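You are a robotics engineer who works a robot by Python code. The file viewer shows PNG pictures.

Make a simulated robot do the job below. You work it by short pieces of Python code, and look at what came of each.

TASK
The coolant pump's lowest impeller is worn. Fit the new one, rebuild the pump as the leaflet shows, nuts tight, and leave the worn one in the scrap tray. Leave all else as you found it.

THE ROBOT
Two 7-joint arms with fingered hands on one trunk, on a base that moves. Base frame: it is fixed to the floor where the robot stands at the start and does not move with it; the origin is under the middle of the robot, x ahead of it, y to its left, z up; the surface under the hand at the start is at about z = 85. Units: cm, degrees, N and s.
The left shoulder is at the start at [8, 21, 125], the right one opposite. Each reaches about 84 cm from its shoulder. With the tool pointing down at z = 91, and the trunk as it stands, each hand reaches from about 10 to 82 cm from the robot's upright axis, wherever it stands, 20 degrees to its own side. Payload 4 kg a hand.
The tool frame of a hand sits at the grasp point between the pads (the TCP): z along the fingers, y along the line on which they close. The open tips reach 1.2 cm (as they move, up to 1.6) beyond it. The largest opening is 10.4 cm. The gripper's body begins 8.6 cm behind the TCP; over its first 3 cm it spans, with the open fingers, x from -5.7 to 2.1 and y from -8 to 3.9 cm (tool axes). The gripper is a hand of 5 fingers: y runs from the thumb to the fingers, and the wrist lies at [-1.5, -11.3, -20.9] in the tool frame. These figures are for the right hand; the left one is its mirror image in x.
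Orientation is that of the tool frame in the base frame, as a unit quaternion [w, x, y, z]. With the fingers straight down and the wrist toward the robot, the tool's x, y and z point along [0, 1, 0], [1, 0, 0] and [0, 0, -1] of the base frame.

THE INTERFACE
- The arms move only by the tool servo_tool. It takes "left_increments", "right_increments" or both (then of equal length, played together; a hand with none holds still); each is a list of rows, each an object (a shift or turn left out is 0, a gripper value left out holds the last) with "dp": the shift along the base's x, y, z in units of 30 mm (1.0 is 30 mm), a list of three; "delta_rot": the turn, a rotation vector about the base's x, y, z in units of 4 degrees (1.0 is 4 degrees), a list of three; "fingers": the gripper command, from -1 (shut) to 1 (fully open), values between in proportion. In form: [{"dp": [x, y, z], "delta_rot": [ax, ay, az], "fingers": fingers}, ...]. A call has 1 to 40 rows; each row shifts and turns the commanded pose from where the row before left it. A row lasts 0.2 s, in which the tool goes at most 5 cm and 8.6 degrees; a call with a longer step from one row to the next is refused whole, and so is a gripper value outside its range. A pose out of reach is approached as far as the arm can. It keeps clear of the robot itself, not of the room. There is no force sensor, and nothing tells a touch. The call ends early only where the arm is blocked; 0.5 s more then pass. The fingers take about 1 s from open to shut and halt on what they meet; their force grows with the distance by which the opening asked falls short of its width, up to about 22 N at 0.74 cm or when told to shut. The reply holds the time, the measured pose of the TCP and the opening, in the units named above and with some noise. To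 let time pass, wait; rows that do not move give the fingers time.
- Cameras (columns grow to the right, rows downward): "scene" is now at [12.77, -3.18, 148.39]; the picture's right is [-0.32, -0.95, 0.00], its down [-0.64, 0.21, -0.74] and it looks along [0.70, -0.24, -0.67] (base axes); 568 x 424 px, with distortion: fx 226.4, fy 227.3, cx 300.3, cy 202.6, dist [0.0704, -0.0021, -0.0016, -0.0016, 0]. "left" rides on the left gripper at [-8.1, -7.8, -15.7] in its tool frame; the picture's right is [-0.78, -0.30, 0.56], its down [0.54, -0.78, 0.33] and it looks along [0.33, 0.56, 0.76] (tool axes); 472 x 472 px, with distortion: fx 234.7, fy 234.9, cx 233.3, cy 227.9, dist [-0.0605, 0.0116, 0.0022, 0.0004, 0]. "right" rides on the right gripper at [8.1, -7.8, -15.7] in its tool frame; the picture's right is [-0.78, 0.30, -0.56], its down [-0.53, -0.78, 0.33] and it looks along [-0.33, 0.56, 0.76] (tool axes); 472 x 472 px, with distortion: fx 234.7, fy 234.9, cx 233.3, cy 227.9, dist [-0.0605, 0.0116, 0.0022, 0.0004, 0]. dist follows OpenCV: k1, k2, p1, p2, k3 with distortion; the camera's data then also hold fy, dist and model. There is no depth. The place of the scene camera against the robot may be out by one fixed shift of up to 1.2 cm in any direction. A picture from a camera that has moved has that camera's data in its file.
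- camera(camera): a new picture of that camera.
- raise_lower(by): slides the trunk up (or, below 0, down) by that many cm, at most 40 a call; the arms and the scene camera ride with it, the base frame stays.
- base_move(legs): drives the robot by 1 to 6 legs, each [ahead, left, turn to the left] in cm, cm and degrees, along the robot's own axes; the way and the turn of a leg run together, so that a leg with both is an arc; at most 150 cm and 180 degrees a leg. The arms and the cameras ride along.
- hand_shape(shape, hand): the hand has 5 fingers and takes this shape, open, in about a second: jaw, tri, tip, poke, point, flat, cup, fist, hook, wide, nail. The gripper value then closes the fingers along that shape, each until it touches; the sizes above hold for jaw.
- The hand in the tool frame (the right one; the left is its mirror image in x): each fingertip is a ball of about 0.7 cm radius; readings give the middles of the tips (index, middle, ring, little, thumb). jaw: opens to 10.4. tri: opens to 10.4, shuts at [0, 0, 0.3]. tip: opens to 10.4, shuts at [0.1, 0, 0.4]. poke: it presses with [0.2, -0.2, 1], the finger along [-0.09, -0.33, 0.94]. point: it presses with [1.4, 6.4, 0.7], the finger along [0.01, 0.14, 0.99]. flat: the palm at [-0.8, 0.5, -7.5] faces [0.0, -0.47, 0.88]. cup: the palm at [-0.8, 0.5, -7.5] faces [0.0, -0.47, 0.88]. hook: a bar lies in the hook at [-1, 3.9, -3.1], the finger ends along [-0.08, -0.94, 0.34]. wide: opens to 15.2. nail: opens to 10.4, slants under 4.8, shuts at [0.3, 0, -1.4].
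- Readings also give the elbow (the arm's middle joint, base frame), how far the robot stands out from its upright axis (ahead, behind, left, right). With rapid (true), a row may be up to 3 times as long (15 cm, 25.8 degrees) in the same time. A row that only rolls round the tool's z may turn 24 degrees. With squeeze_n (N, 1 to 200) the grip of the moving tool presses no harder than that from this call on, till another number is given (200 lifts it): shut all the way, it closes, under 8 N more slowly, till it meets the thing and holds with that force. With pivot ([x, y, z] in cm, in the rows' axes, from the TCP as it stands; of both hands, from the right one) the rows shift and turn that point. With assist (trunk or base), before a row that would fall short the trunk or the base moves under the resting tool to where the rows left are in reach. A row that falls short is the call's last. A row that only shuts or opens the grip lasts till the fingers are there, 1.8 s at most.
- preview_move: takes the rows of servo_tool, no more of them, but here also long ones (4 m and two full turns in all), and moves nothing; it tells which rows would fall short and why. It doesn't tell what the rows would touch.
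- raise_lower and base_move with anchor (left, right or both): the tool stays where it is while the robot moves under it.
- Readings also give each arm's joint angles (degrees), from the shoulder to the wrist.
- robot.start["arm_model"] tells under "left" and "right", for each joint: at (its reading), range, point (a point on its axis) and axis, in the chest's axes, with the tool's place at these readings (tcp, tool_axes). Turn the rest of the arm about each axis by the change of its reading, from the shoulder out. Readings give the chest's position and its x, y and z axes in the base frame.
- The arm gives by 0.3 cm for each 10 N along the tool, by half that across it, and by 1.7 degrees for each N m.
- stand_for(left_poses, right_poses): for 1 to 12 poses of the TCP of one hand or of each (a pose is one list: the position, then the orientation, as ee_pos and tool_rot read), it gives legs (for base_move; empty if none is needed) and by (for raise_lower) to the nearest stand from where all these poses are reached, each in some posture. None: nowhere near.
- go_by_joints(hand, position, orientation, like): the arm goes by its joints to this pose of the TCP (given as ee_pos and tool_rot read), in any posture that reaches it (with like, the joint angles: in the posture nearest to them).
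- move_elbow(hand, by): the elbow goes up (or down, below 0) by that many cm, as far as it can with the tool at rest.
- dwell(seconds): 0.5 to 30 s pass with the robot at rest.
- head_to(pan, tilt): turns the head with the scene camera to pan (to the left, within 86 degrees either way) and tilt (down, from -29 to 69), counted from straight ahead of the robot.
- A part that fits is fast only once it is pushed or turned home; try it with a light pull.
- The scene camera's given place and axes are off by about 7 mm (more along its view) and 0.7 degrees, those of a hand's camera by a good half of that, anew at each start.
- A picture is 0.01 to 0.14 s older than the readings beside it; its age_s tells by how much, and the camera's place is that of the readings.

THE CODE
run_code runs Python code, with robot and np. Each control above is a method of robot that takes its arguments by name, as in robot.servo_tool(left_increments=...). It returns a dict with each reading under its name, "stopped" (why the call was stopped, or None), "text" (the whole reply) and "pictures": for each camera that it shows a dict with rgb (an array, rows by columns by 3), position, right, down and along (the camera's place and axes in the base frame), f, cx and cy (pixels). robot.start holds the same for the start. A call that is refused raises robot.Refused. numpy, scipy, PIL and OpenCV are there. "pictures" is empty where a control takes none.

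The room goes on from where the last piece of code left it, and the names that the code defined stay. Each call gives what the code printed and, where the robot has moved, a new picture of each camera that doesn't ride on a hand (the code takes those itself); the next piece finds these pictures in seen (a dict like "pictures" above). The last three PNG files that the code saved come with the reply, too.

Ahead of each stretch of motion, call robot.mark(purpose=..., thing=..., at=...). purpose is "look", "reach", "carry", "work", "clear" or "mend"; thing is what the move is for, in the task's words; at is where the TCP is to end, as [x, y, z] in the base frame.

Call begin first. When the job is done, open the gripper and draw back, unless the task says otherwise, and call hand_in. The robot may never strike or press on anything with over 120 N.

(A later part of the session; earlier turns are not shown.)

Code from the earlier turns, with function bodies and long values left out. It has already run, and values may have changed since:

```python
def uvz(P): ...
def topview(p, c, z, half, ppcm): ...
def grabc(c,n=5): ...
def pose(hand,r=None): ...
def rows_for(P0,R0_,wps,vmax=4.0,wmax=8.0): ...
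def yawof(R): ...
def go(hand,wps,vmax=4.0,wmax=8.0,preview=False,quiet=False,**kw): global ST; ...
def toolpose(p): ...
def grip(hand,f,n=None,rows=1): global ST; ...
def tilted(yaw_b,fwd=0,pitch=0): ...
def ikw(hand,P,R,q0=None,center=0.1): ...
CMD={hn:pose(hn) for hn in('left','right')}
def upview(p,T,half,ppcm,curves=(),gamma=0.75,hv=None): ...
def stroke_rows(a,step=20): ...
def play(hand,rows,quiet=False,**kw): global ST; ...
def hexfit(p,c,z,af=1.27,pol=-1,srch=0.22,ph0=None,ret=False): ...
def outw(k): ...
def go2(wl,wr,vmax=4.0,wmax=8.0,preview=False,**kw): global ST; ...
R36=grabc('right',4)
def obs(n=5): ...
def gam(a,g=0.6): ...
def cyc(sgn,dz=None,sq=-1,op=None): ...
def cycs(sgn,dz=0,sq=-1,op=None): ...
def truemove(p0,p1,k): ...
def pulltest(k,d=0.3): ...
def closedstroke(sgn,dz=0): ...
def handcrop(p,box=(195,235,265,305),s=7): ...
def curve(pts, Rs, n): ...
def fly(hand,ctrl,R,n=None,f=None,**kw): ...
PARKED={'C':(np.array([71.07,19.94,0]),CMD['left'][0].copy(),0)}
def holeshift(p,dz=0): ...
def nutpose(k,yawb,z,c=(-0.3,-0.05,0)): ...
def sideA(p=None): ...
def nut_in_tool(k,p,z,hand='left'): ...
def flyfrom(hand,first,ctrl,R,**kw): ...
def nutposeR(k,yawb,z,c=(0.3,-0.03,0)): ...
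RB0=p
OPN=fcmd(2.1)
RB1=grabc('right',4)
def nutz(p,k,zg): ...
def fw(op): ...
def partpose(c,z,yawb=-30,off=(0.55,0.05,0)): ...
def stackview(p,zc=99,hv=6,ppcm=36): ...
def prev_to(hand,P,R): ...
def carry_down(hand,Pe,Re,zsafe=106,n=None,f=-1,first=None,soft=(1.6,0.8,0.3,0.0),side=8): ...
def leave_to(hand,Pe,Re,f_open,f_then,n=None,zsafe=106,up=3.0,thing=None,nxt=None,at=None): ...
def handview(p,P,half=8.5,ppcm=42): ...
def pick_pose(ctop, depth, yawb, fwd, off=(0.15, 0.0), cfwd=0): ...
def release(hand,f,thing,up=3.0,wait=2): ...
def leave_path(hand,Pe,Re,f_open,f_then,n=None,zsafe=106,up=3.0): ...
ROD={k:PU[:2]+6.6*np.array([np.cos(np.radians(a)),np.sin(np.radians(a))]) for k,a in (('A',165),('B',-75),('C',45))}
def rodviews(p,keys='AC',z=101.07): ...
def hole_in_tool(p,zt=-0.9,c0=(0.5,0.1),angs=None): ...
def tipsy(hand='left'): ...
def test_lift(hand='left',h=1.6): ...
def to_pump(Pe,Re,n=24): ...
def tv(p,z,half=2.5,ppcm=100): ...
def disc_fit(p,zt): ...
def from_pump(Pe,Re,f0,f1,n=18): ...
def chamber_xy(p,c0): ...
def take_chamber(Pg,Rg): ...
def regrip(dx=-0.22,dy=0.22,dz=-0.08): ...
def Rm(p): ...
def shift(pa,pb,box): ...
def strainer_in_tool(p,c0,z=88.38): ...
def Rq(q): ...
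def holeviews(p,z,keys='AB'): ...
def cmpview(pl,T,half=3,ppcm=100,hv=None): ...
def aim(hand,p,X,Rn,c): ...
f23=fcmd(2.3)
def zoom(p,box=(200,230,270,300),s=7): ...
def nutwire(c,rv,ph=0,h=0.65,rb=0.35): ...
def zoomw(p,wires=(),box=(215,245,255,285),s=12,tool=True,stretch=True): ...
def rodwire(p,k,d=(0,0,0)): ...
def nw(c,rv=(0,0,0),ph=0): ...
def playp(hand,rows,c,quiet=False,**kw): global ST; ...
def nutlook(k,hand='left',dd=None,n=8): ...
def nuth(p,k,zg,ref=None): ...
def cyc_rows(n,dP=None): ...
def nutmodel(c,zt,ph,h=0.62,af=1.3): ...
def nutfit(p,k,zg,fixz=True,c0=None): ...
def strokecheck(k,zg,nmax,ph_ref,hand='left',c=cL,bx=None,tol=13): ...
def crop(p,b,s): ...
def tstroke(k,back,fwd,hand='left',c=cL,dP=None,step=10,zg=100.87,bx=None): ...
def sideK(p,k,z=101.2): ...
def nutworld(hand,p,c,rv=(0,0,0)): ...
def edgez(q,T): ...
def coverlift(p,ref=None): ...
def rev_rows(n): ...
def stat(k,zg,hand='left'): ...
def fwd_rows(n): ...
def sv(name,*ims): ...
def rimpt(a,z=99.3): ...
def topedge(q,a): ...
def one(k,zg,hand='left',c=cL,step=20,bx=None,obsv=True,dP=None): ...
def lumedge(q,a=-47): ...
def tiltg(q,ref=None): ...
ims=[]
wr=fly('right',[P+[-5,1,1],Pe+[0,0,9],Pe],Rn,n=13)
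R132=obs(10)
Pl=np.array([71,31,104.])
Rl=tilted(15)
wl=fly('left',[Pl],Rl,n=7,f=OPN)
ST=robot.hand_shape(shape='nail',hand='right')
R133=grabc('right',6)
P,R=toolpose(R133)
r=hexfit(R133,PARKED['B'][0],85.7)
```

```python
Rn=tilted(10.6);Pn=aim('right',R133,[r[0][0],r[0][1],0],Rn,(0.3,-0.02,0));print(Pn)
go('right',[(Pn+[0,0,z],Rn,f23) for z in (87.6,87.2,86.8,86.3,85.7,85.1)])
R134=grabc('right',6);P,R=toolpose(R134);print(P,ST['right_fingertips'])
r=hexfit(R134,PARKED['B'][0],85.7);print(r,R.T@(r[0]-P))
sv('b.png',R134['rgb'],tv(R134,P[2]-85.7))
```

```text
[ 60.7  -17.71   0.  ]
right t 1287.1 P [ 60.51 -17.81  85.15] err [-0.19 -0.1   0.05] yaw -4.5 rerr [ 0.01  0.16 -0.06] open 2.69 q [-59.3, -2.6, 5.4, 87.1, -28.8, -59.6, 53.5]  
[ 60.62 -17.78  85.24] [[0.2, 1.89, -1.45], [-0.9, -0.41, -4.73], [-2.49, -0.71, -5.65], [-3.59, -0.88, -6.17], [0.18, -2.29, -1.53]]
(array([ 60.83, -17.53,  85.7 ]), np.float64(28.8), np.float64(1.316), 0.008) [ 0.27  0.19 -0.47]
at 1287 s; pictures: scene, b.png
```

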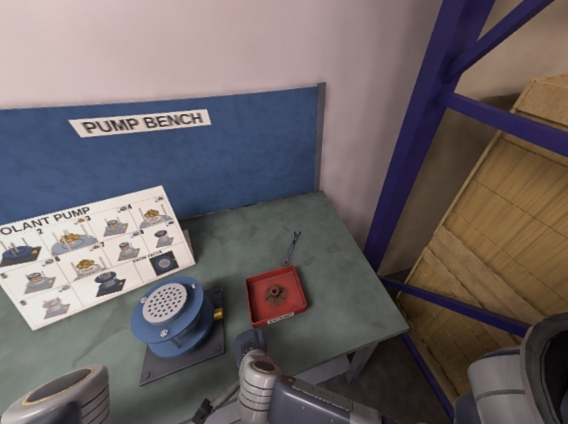

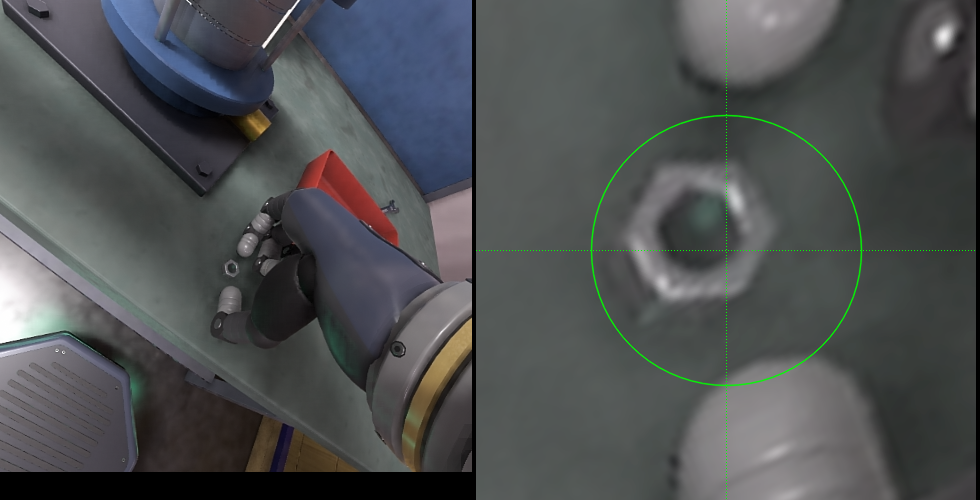

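```python
Rn=tilted(12.5);Pn=aim('right',R134,[r[0][0],r[0][1],0],Rn,(0.29,-0.02,0));print(Pn)
go('right',[(Pn+[0,0,84.7],Rn,f23),(Pn+[0,0,84.33],Rn,f23)])
grip('right',-1,5)
robot.mark(purpose='carry',thing='third nut',at=[79.7,-12.5,100.1])
play('right',[{'dp':[0,0,0.8/3]}]*4)
print(ST['right_fingertips'])
R135=grabc('right',16)
boxR=(210,242,255,287)
sv('c.png',np.hstack([zoomw(R135,box=boxR),zoomw(R135,nw([0.33,-0.12,-0.95]),box=boxR),zoomw(R134,nw([0.27,0.19,-0.17],ph=-3),box=boxR)]))
```

```text
[ 60.92 -17.75   0.  ]
right t 1287.9 P [ 60.75 -17.88  84.49] err [-0.17 -0.13  0.16] yaw -2.4 rerr [-0.08  0.08  0.07] open 2.24 q [-58.8, -2.7, 6.0, 85.9, -27.8, -56.9, 51.1]  
right t 1289.4 P [ 60.88 -17.85  84.48] err [-0.04 -0.1   0.15] yaw -2.4 rerr [-0.08  0.08  0.07] open 0.72 q [-58.8, -2.8, 6.0, 86.0, -27.8, -57.0, 51.0]  
[0.42, 0.99, -1.37] [0.32, -1.45, -1.59]
right t 1290.7 P [ 60.89 -17.85  87.66] err [-0.03 -0.1   0.13] yaw -2.4 rerr [-0.08  0.08  0.07] open 0.65 q [-58.4, -2.6, 5.7, 91.8, -26.2, -62.3, 47.8]  
[[0.36, 0.9, -1.32], [-0.72, -0.29, -5.74], [-2.47, -0.5, -6.35], [-3.59, -0.6, -6.91], [0.32, -1.45, -1.59]]
at 1291 s; pictures: scene, c.png
```

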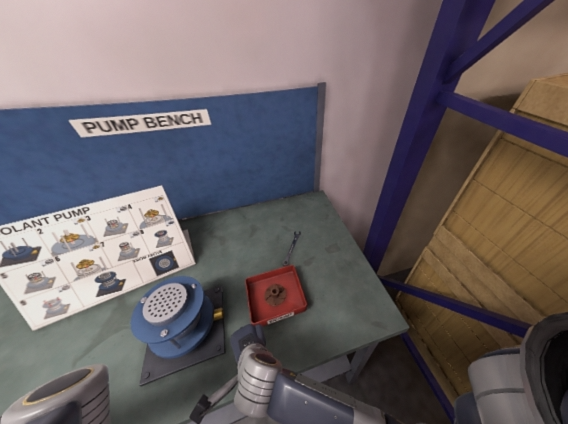

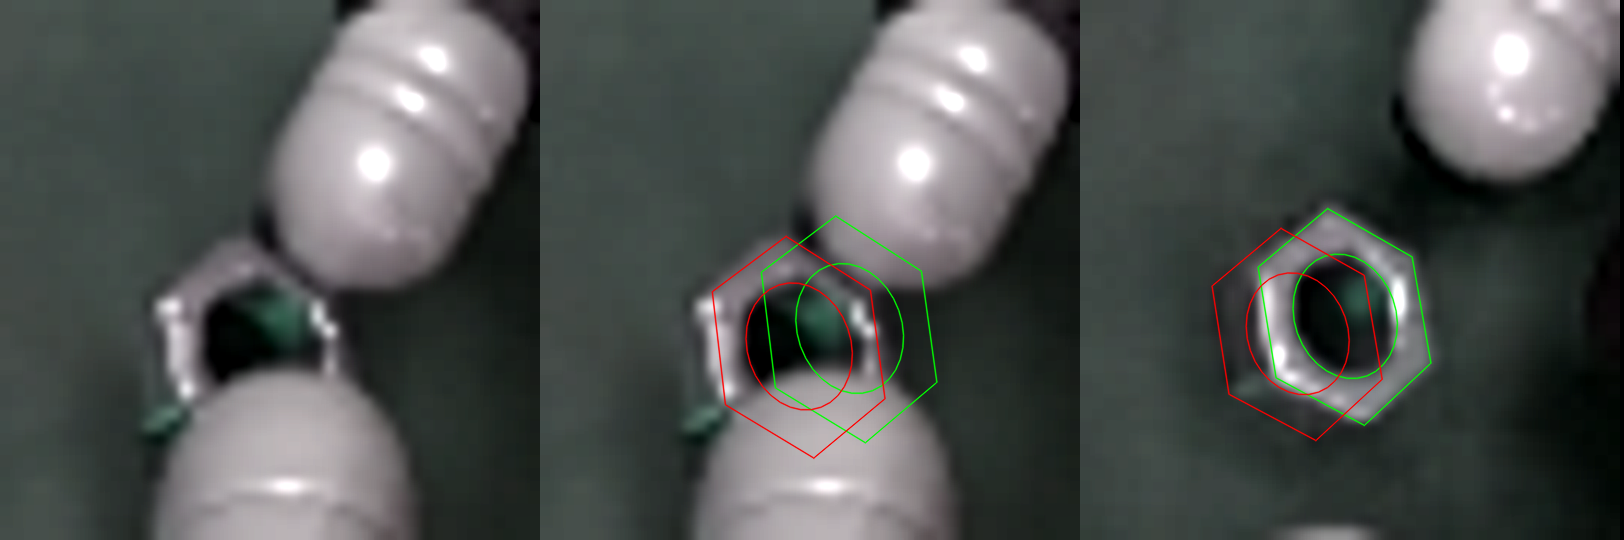

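```python
Rn=tilted(65);Pe=np.r_[ROD['B'],0]-Rn@np.array([0.4,-0.18,0])+[0,-0.05,101.5]
P,R=CMD['right']
w=fly('right',[P+[0,0,12],P*[1,1,0]+[3,-1,107],Pe+[-2,-1,7],Pe+[0,0,1.2]],Rn,n=15,f=-1)+[(Pe+[0,0,0.5],Rn,-1),(Pe,Rn,-1)]
print([(x[0].round(1).tolist(),round(yawof(x[1]))) for x in w])
rows,_,_=rows_for(*CMD['right'],w);txt=robot.preview_move(right_increments=rows)['text'].split('\n')[0];print(txt)
if txt.startswith('every'):
    go('right',w)
    R136,d,t=nutlook('B','right',n=14)
    sv('a.png',R136['rgb'],zoomw(R136,box=boxR),zoomw(R136,rodwire(R136,'B',d),box=boxR))
```

```text
[([60.9, -17.8, 89.1], -1), ([61.1, -17.8, 91.3], 2), ([61.4, -17.8, 93.8], 5), ([62.0, -17.8, 96.4], 9), ([63.0, -17.7, 99.0], 13), ([64.4, -17.4, 101.3], 17), ([66.4, -17.0, 103.2], 21), ([68.7, -16.4, 104.7], 26), ([71.1, -15.6, 105.6], 31), ([73.6, -14.8, 105.9], 35), ([75.8, -14.1, 105.7], 39), ([77.6, -13.4, 105.1], 43), ([78.8, -12.9, 104.3], 46), ([79.5, -12.6, 103.4], 48), ([79.9, -12.4, 102.7], 50), ([79.9, -12.4, 102.0], 50), ([79.9, -12.4, 101.5], 50)]
every row is in reach
right t 1294.4 P [ 79.95 -12.45 101.56] err [ 0.05 -0.05  0.06] yaw 50.0 rerr [-0.24  0.33  0.01] open 0.69 q [-38.9, 42.6, 15.3, 62.8, 12.6, -75.2, -39.5]  
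TCPz 101.56 rod in tool [ 0.32 -0.11  0.49] n 37 tips [0.33, 1.03, -1.26] [0.21, -1.25, -1.64] open 0.69
at 1294 s; pictures: scene, a.png
```

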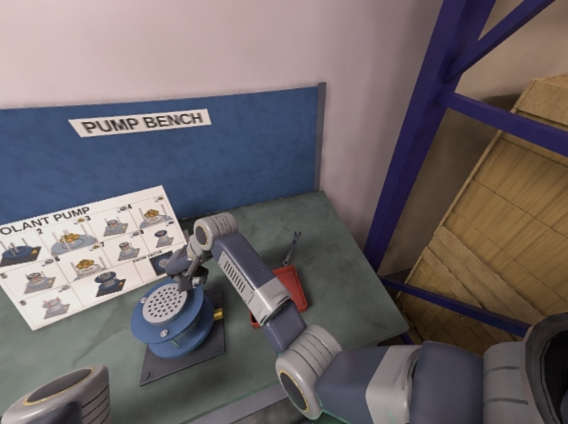

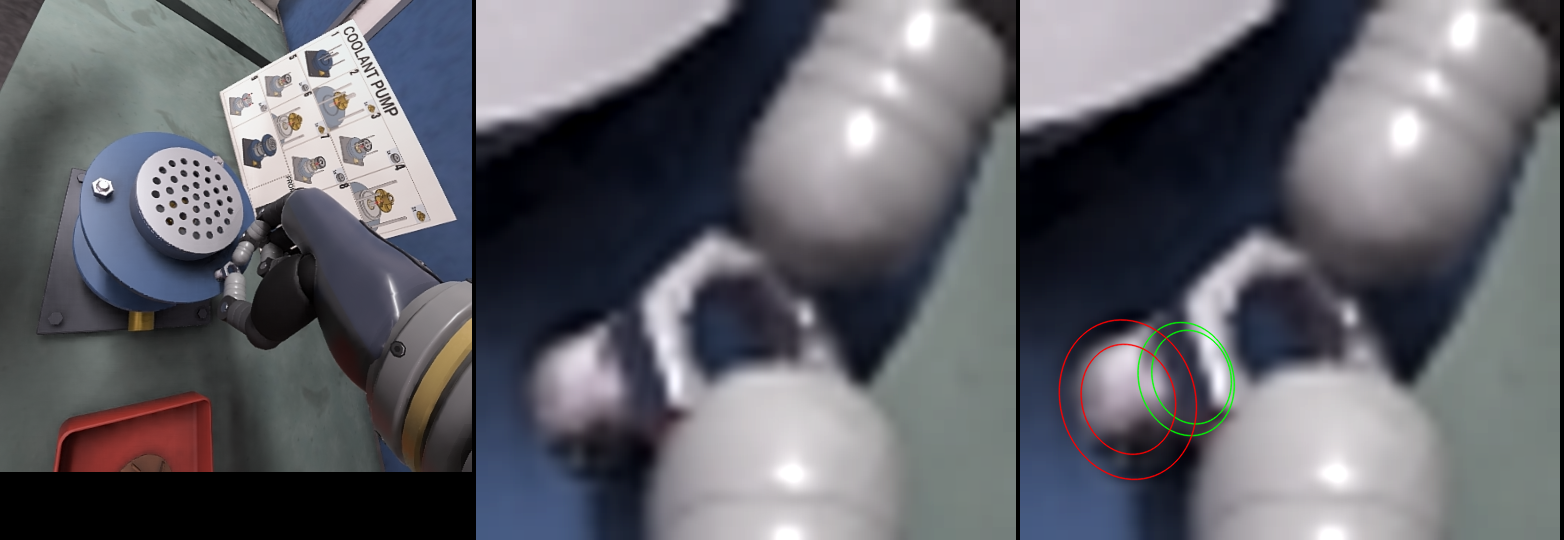

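```python
Pn=CMD['right'][0]*[1,1,0]+Rn@np.array([-0.02,0.04,0])
go('right',[(Pn+[0,0,101.1],Rn,-1),(Pn+[0,0,100.75],Rn,-1)])
R137,d,t=nutlook('B','right',n=14)
sv('b.png',zoomw(R137,box=boxR),zoomw(R137,rodwire(R137,'B',d),box=boxR),zoomw(R137,nw([0.42,-0.17,-0.65],(0,-10,0)),box=boxR))
```

```text
right t 1295.1 P [ 79.89 -12.4  100.83] err [-0.05 -0.01  0.08] yaw 50.0 rerr [-0.14  0.29  0.01] open 0.69 q [-38.8, 42.1, 15.3, 62.0, 12.8, -74.0, -39.9]  
TCPz 100.87 rod in tool [ 0.35 -0.11 -0.2 ] n 37 tips [0.33, 1.03, -1.26] [0.21, -1.25, -1.64] open 0.69
at 1295 s; pictures: scene, b.png
```

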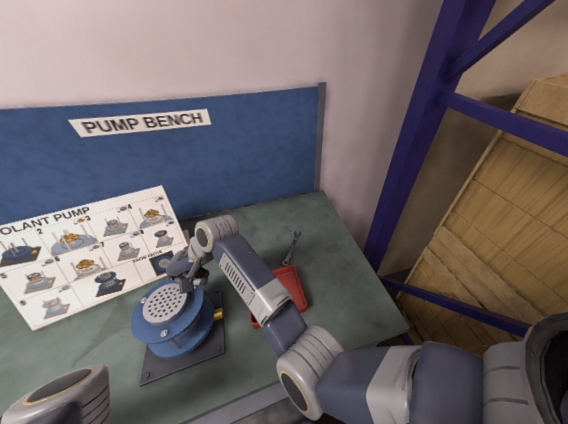

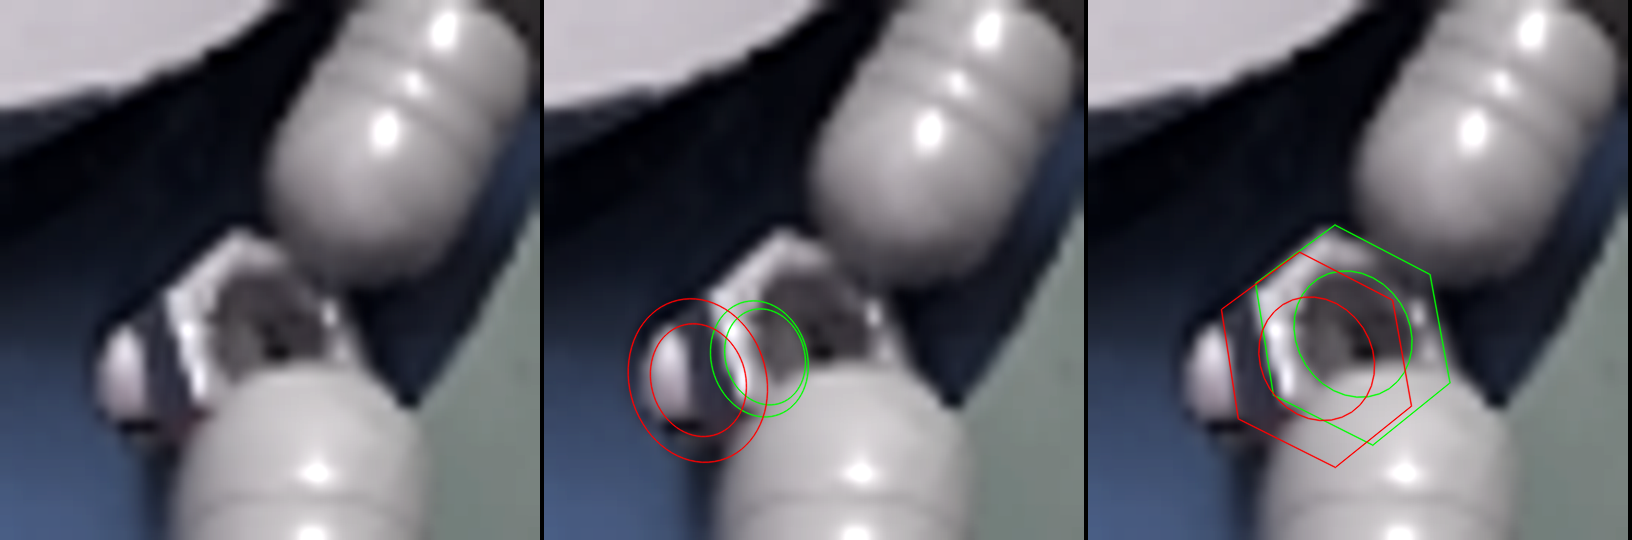

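```python
go('right',[(Pn+[0,0,100.5],Rn,-1),(Pn+[0,0,100.25],Rn,-1)])
R138,d,t=nutlook('B','right',n=14)
sv('c.png',zoomw(R138,box=boxR),zoomw(R138,rodwire(R138,'B',d),box=boxR),zoomw(R138,nw(t+[0,0,0.0]),box=boxR))
```

```text
right t 1295.8 P [ 79.96 -12.33 100.53] err [0.02 0.06 0.28] yaw 49.9 rerr [-0.07  0.15 -0.13] open 0.7 q [-38.8, 41.9, 15.3, 61.5, 12.9, -73.2, -40.1]  
TCPz 100.36 rod in tool [ 0.37 -0.27 -0.7 ] n 37 tips [0.33, 1.03, -1.26] [0.21, -1.25, -1.64] open 0.7
at 1296 s; pictures: scene, c.png
```

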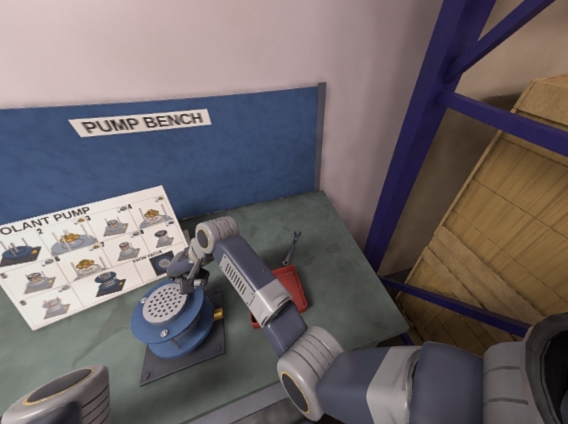

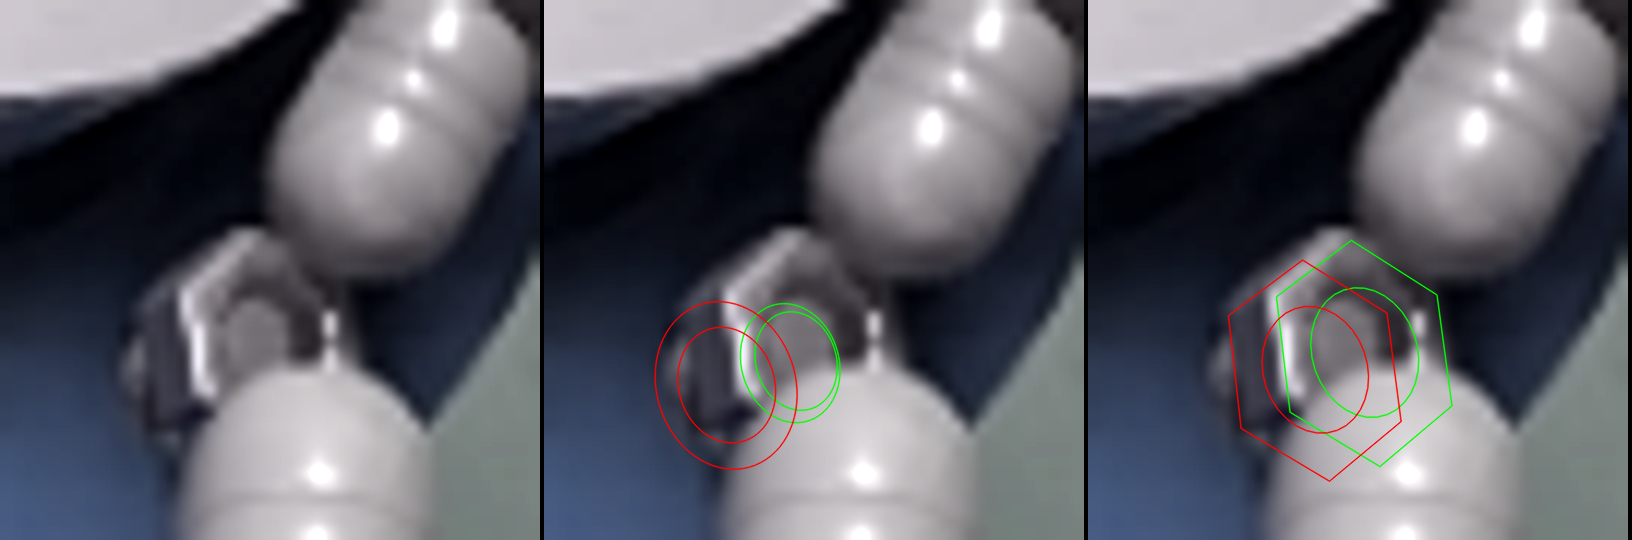

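```python
robot.mark(purpose='work',thing='third nut',at=[79.7,-12.5,99.6])
c1=(0.34,-0.14,0);cR=(0.28,0.05,0)
playp('right',stroke_rows(-60,15)+[{'fingers':OPN}],c1)
R139,d,t=nutlook('B','right',n=14);w_,z,ph=nutfit(R139,'B',101.38)
sv('a.png',R139['rgb'],zoomw(R139,w_,box=boxR),zoomw(R139,rodwire(R139,'B',d),box=boxR))
```

```text
right t 1297.9 P [ 79.77 -12.84 100.34] err [ 0.1  -0.21  0.09] yaw -10.0 rerr [ 0.16 -0.01  0.02] open 2.01 q [-54.5, 39.6, 17.9, 65.4, -32.0, -72.0, 34.6]  
TCPz 100.24 rod in tool [ 0.39 -0.27 -0.83] n 37 tips [0.17, 1.78, -1.25] [0.18, -1.84, -1.46] open 2.01
nut B top z 101.29 phase 20.2 cross 0.05 score 0.50 in tool [ 0.47 -0.28]
at 1298 s; pictures: scene, a.png
```

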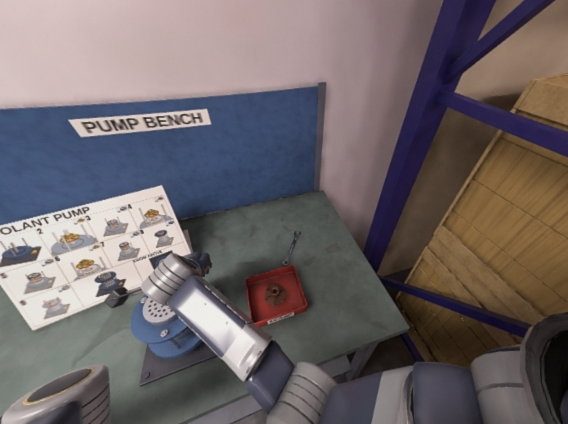

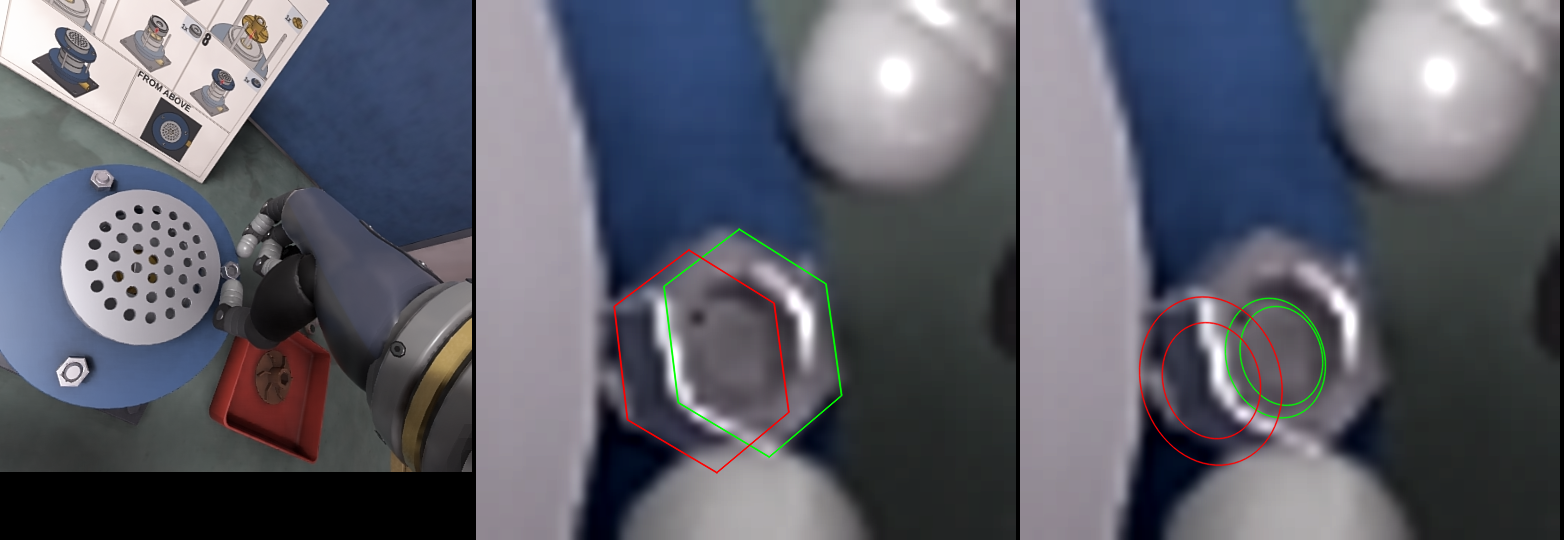

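```python
print('A',hexfit(R139,ROD['A'],100.87),'C',hexfit(R139,ROD['C'],100.87),'A before',hexfit(R136,ROD['A'],100.87))
P,R=CMD['right'];X=P+R@np.array(c1)+[-0.07,0.03,0];X[2]=99.58;dP=X-(P+R@np.array(cR));print(X,dP)
playp('right',cyc_rows(1,dP),cR,squeeze_n=200)
R140,d,t=nutlook('B','right',n=10);w_,z,ph=nutfit(R140,'B',101.35);ims=[zoomw(R140,w_,box=boxR)]
if abs(t[0]-0.28)<0.17 and abs(t[1]-0.05)<0.2:
    playp('right',cyc_rows(5),cR)
    R141,d,t=nutlook('B','right',n=10);w_,z,ph=nutfit(R141,'B',101.25);ims.append(zoomw(R141,w_,box=boxR))
sv('b.png',*ims)
```

```text
A (array([ 71.37,  -4.08, 100.87]), np.float64(36.9), np.float64(1.274), 0.007) C (array([ 82.4 ,  -1.01, 100.87]), np.float64(5.1), np.float64(1.303), 0.005) A before (array([ 71.54,  -4.15, 100.87]), np.float64(37.9), np.float64(1.26), 0.008)
[ 79.52 -12.25  99.58] [-0.25  0.12 -0.67]
Traceback (most recent call last):
  File "code278", line 3, in <module>
    playp('right',cyc_rows(1,dP),cR,squeeze_n=200)
    ~~~~~^^^^^^^^^^^^^^^^^^^^^^^^^^^^^^^^^^^^^^^^^
  File "code224", line 6, in playp
    ST=robot.servo_tool(**{hand+'_increments':rows[i:i+40]},pivot=[float(a) for a in R@c],**kw)
Refused: row 1 steps farther than a row can; nothing moved
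at 1298 s; pictures: scene
```

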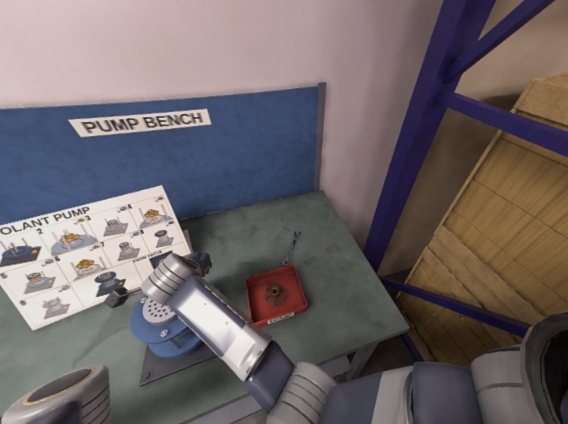

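```python
rows=[{'dp':[float(a) for a in dP*[1,1,0.55]/3],'delta_rot':[0,0,2]},{'dp':[0,0,float(dP[2]*0.45/3)],'delta_rot':[0,0,2]}]+stroke_rows(44,22)+[{'fingers':-1}]+stroke_rows(-60,20)+[{'fingers':OPN}]
playp('right',rows,cR,squeeze_n=200)
R140,d,t=nutlook('B','right',n=10);w_,z,ph=nutfit(R140,'B',101.35);ims=[zoomw(R140,w_,box=boxR)]
if abs(t[0]-0.28)<0.17 and abs(t[1]-0.05)<0.2:
    playp('right',cyc_rows(5),cR)
    R141,d,t=nutlook('B','right',n=10);w_,z,ph=nutfit(R141,'B',101.25);ims.append(zoomw(R141,w_,box=boxR))
sv('b.png',*ims)
```

```text
right t 1302.1 P [ 79.38 -12.53  99.77] err [-0.04 -0.02  0.19] yaw -9.8 rerr [ 0.32 -0.03  0.18] open 2.07 q [-54.7, 38.8, 17.7, 65.1, -31.8, -71.3, 35.1]  
TCPz 99.70 rod in tool [ 0.34  0.08 -1.37] n 37 tips [0.17, 1.78, -1.25] [0.22, -1.91, -1.46] open 2.07
nut B top z 101.27 phase 32.3 cross 0.01 score 0.62 in tool [0.39 0.04]
right t 1319.4 P [ 79.39 -12.56  99.75] err [-0.03 -0.05  0.17] yaw -10.1 rerr [ 0.    0.   -0.14] open 1.96 q [-54.9, 38.9, 17.9, 65.0, -32.3, -71.4, 35.4]  
TCPz 99.71 rod in tool [ 0.37 -0.02 -1.36] n 37 tips [0.38, 1.67, -1.4] [0.24, -1.63, -1.57] open 1.96
nut B top z 101.43 phase 2.4 cross 0.05 score 0.61 in tool [0.31 0.12]
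at 1319 s; pictures: scene, b.png
```

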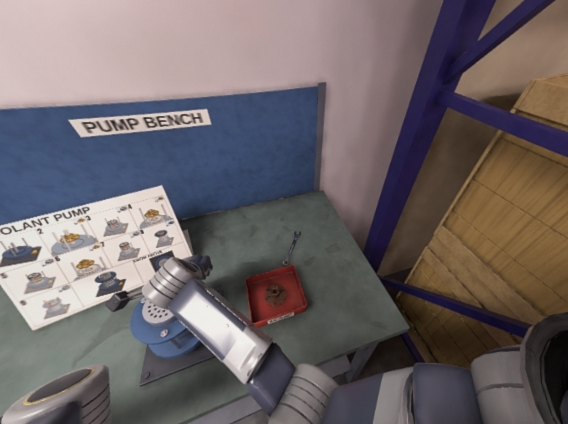

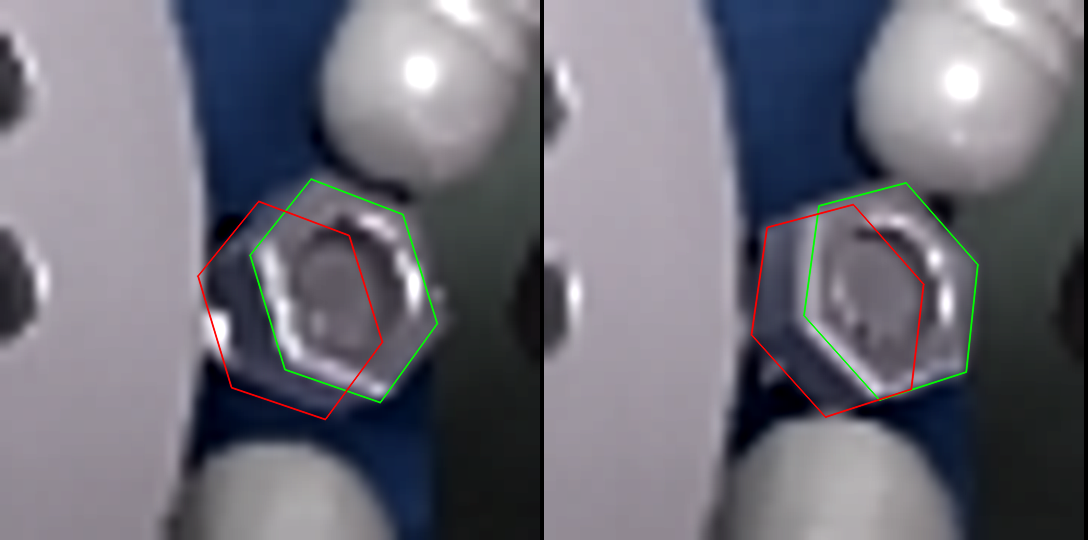

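```python
R=CMD['right'][1]
playp('right',cyc_rows(5,R@np.array([0.05,-0.02,0])+[0,0,-0.04]),cR)
R142,d,t=nutlook('B','right',n=10);w_,z,ph=nutfit(R142,'B',101.15)
sv('c.png',zoomw(R140,box=boxR),zoomw(R141,box=boxR),zoomw(R142,box=boxR))
```

```text
right t 1336.6 P [ 79.44 -12.52  99.52] err [ 0.03 -0.06 -0.02] yaw -10.0 rerr [-0.12 -0.4   0.02] open 2.15 q [-55.7, 38.9, 19.2, 65.0, -33.1, -70.9, 35.3]  
TCPz 99.47 rod in tool [ 0.36 -0.07 -1.6 ] n 37 tips [0.16, 1.8, -1.25] [0.16, -1.94, -1.67] open 2.15
nut B top z 101.24 phase 32.0 cross 0.08 score 0.58 in tool [0.37 0.04]
at 1337 s; pictures: scene, c.png
```

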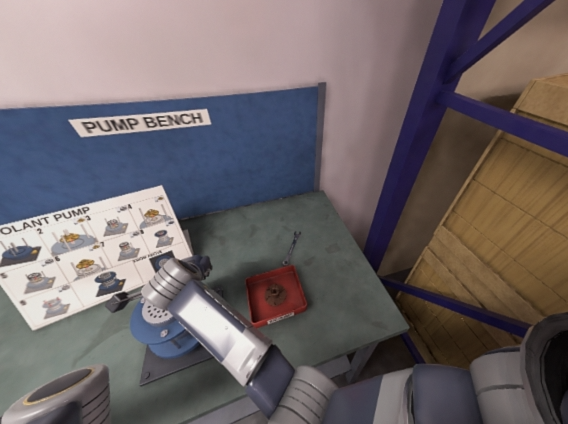

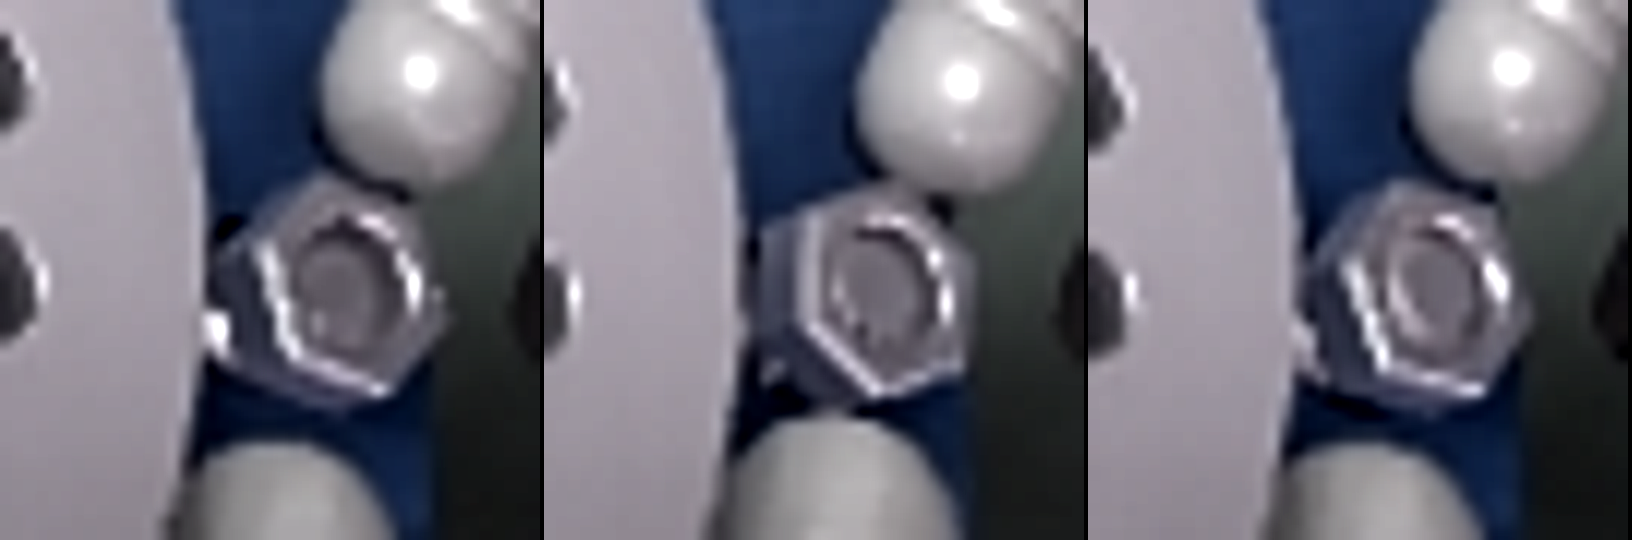

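```python
playp('right',cyc_rows(5),cR)
R143,d,t=nutlook('B','right',n=10);w_,z,ph=nutfit(R143,'B',101.05)
if abs(t[0]-0.3)<0.17 and abs(t[1]-0.03)<0.2: playp('right',cyc_rows(5),cR)
R144,d,t=nutlook('B','right',n=10);w_,z,ph=nutfit(R144,'B',100.95)
print('A',hexfit(R144,ROD['A'],100.87)[:2],'C',hexfit(R144,ROD['C'],100.87)[:2])
sv('a.png',zoomw(R143,box=boxR),zoomw(R144,box=boxR),zoomw(RB0,box=boxR),zoomw(RB1,box=boxR))
```

```text
right t 1354.3 P [ 79.35 -12.41  99.69] err [-0.06  0.05  0.15] yaw -9.8 rerr [ 0.07 -0.09  0.18] open 2.17 q [-56.4, 39.2, 20.4, 65.1, -33.4, -70.8, 34.5]  
TCPz 99.57 rod in tool [ 0.29 -0.   -1.5 ] n 37 tips [0.25, 1.81, -1.44] [0.24, -1.78, -1.63] open 2.17
nut B top z 101.21 phase 29.0 cross 0.07 score 0.60 in tool [0.26 0.14]
right t 1371.0 P [ 79.4  -12.46  99.66] err [-0.01 -0.    0.12] yaw -10.0 rerr [-0.01 -0.16  0.02] open 2.19 q [-56.4, 39.2, 20.4, 64.9, -33.6, -70.7, 34.6]  
TCPz 99.56 rod in tool [ 0.31 -0.06 -1.51] n 37 tips [0.2, 1.88, -1.43] [0.3, -1.78, -1.52] open 2.19
nut B top z 101.07 phase 20.9 cross 0.12 score 0.59 in tool [0.33 0.1 ]
A (array([ 71.44,  -4.03, 100.87]), np.float64(58.7)) C (array([ 82.52,  -0.93, 100.87]), np.float64(16.9))
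at 1371 s; pictures: scene, a.png
```

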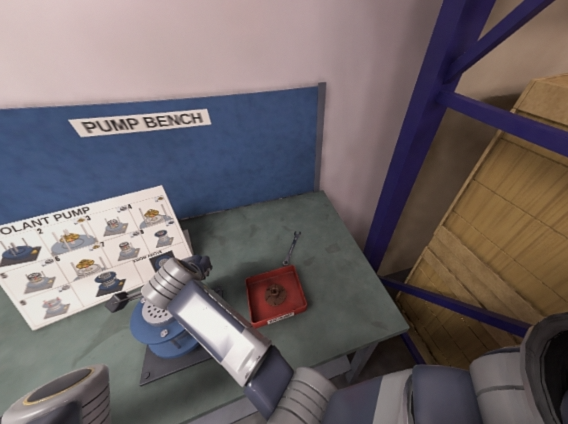

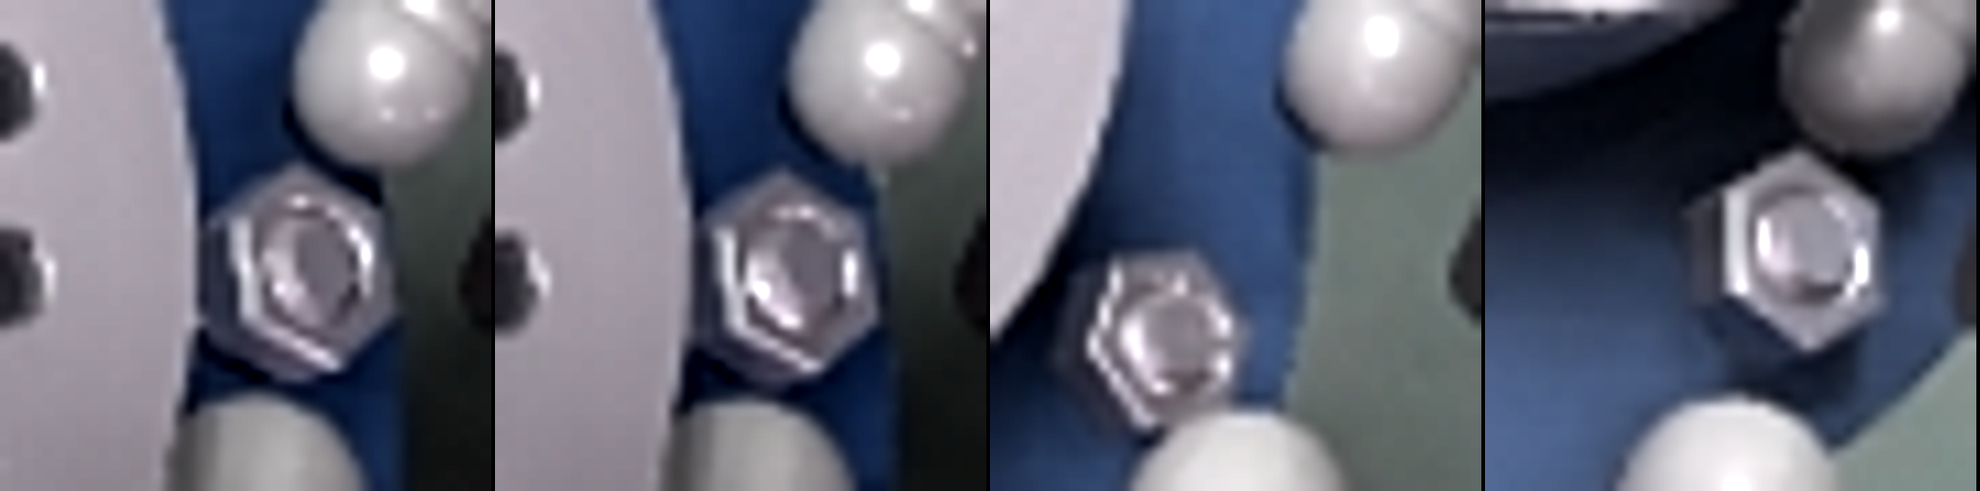

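```python
for n_ in ('R136','R137','R138','R139','R140','R141','R142','R143','R144'):
    p=globals()[n_];a=hexfit(p,ROD['A'],100.87);c=hexfit(p,ROD['C'],100.87);print(n_,'A',a[1],a[3],'C',c[1],c[3],holeshift(p)[0]-(a[0]-np.r_[ROD['A'],100.87]))
sv('a.png',np.vstack([np.hstack([gam(topview(globals()[n_],ROD[k],100.87,1.2,130),0.8) for n_ in ('R139','R140','R141','R142','R143','R144')]) for k in 'AC']))
```

```text
R136 A 37.9 0.008 C 5.6 0.012 [ 0.11  0.   -0.  ]
R137 A 37.7 0.003 C 7.4 0.006 [ 0.12 -0.   -0.  ]
R138 A 37.4 0.006 C 2.3 0.009 [ 0.07  0.01 -0.  ]
R139 A 36.9 0.007 C 5.1 0.005 [ 0.06 -0.01 -0.  ]
R140 A 38.4 0.006 C 7.7 0.006 [ 0.11  0.03 -0.  ]
R141 A 44.4 0.007 C 10.6 0.008 [ 0.05  0.07 -0.  ]
R142 A 50.9 0.007 C 10.3 0.008 [-0.07  0.11 -0.  ]
R143 A 55.3 0.007 C 13.7 0.005 [-0.03  0.1  -0.  ]
R144 A 58.7 0.007 C 16.9 0.006 [-0.02  0.1  -0.  ]
at 1371 s; pictures: a.png
```

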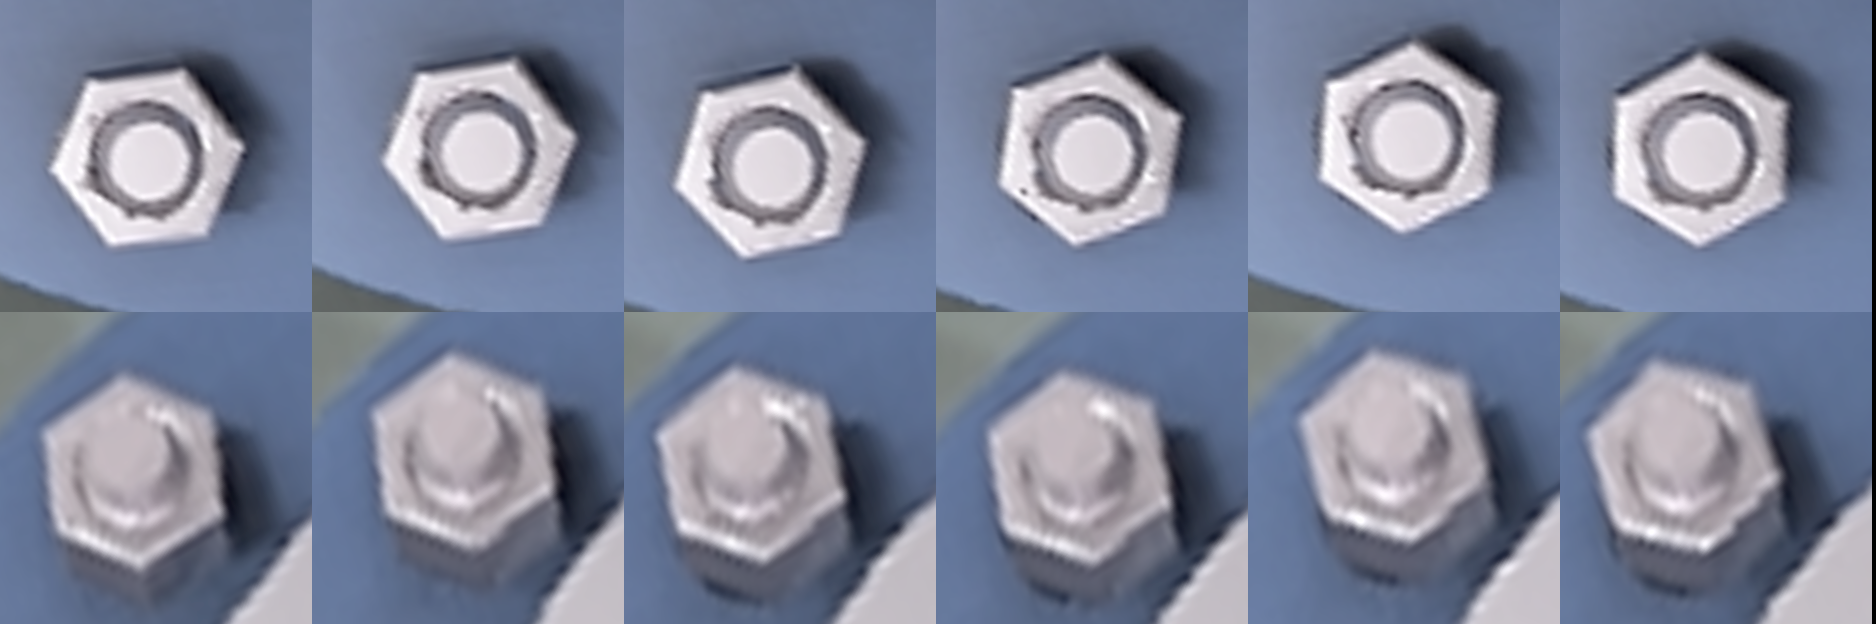

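```python
def others(p,keys): return {k:(float(hexfit(p,ROD[k],100.87)[1])) for k in keys}
playp('right',cyc_rows(1),cR,quiet=True)
ims=[]
for i in range(5):
    playp('right',stroke_rows(60,20),cR,quiet=True)
    R145,im,lag=one('B',100.87,'right',cR,bx=boxR,obsv=False);ims.append(im);print('   ',others(R145,'AC'))
    if abs(lag)>15:break
sv('b.png',*ims)
```

```text
closed [0.95, 1.15, -1.4] [0.24, -1.1, -1.59] err [ 0.13 -0.35  0.09]
TCPz 99.62 rod in tool [ 0.3  -0.04 -1.45] n 37 tips [0.28, 1.84, -1.4] [0.2, -1.87, -1.57] open 2.13
nut B top z 101.11 phase 31.4 cross 0.10 score 0.58 in tool [0.24 0.16]
   lag 11.3 
    {'A': 0.8, 'C': 17.8}
closed [0.24, 1.08, -1.31] [0.32, -1.1, -1.63] err [0.28 0.04 0.08]
TCPz 99.42 rod in tool [ 0.33 -0.09 -1.65] n 37 tips [0.22, 1.97, -1.39] [0.32, -1.87, -1.5] open 2.34
nut B top z 100.99 phase 21.8 cross 0.12 score 0.57 in tool [0.35 0.06]
   lag 1.9 
    {'A': 10.8, 'C': 17.3}
closed [0.3, 1.15, -1.24] [0.33, -1.24, -1.5] err [ 0.13 -0.09  0.05]
TCPz 99.53 rod in tool [ 0.31 -0.04 -1.54] n 37 tips [0.21, 1.79, -1.39] [0.17, -1.76, -1.66] open 2.09
nut B top z 101.00 phase 20.0 cross 0.11 score 0.65 in tool [0.32 0.11]
   lag -0.1 
    {'A': 16.7, 'C': 17.5}
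closed [0.29, 1.23, -1.34] [0.35, -1.35, -1.54] err [ 0.14 -0.11 -0.01]
TCPz 99.63 rod in tool [ 0.27 -0.06 -1.44] n 37 tips [0.3, 1.79, -1.33] [0.29, -1.85, -1.48] open 2.11
nut B top z 101.10 phase 40.2 cross 0.13 score 0.50 in tool [0.23 0.16]
   lag 20.3 
    {'A': 16.1, 'C': 17.5}
at 1393 s; pictures: scene, b.png
```

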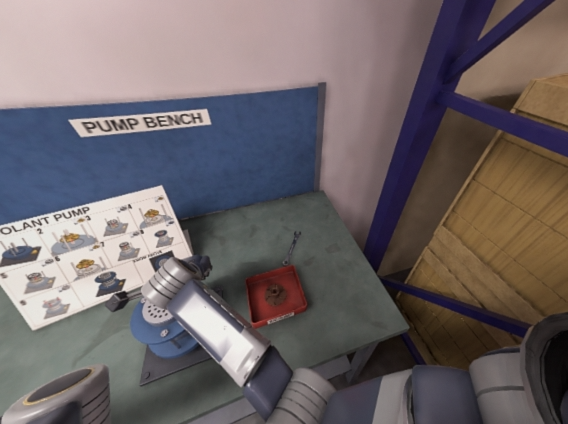

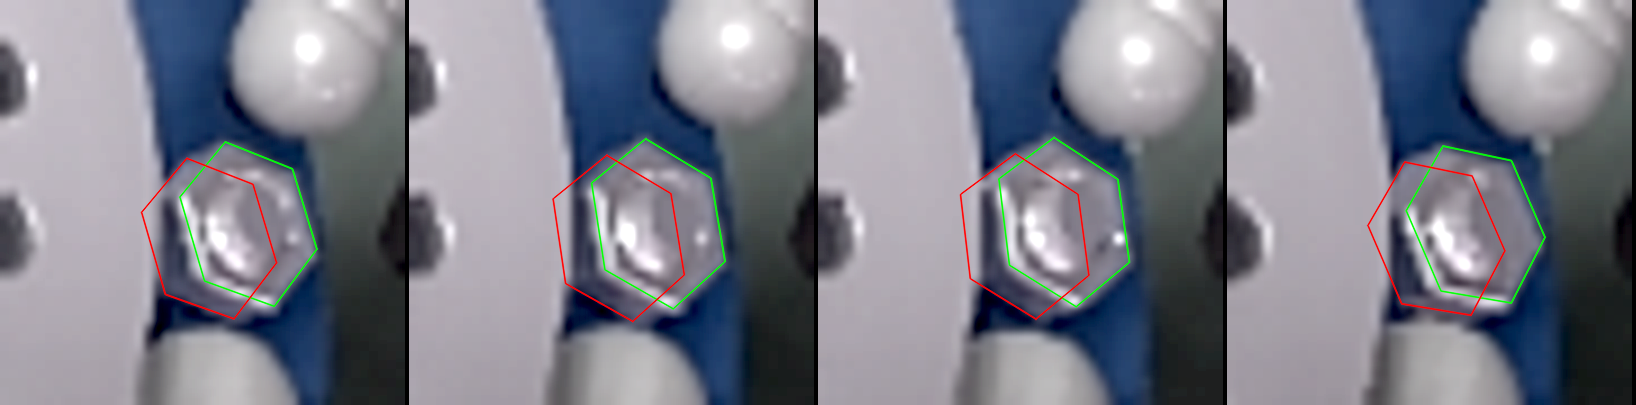

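```python
def tight(k,back,fwd,hand,c,bx,keys,step=6,dP=None,zg=100.87):
    b=stroke_rows(back,22) if back else []
    if dP is not None: b=[{'dp':[float(a)/3 for a in dP]}]+b
    playp(hand,b+[{'fingers':-1}]+stroke_rows(-fwd,step),c,quiet=True)
    tp=ST[hand+'_fingertips'];print('closed',tp[0],tp[4],'err',pose(hand)[0]-CMD[hand][0],'yaw %.0f'%yawof(CMD[hand][1]));p1=grabc(hand,4)
    playp(hand,[{'fingers':OPN}],c,quiet=True)
    p,d,t=nutlook(k,hand,n=14);w_,z,ph=nutfit(p,k,zg)
    print('lag %.1f'%((ph-30-yawof(toolpose(p)[1])+30)%60-30),others(p,keys))
    return p,[gam(zoomw(p1,box=bx),0.8),gam(zoomw(p,box=bx),0.8),gam(zoomw(p,w_,box=bx),0.8)]
R146,ims=tight('B',18,23,'right',cR,boxR,'AC');sv('c.png',*ims)
```

```text
closed [0.34, 1.18, -1.25] [0.17, -1.09, -1.53] err [0.12 0.02 0.05] yaw -15
TCPz 99.54 rod in tool [ 0.22 -0.11 -1.53] n 37 tips [0.3, 1.78, -1.4] [0.18, -1.83, -1.55] open 2.09
nut B top z 101.02 phase 26.9 cross 0.15 score 0.57 in tool [0.25 0.08]
lag 11.7 {'A': 17.2, 'C': 18.3}
at 1397 s; pictures: scene, c.png
```

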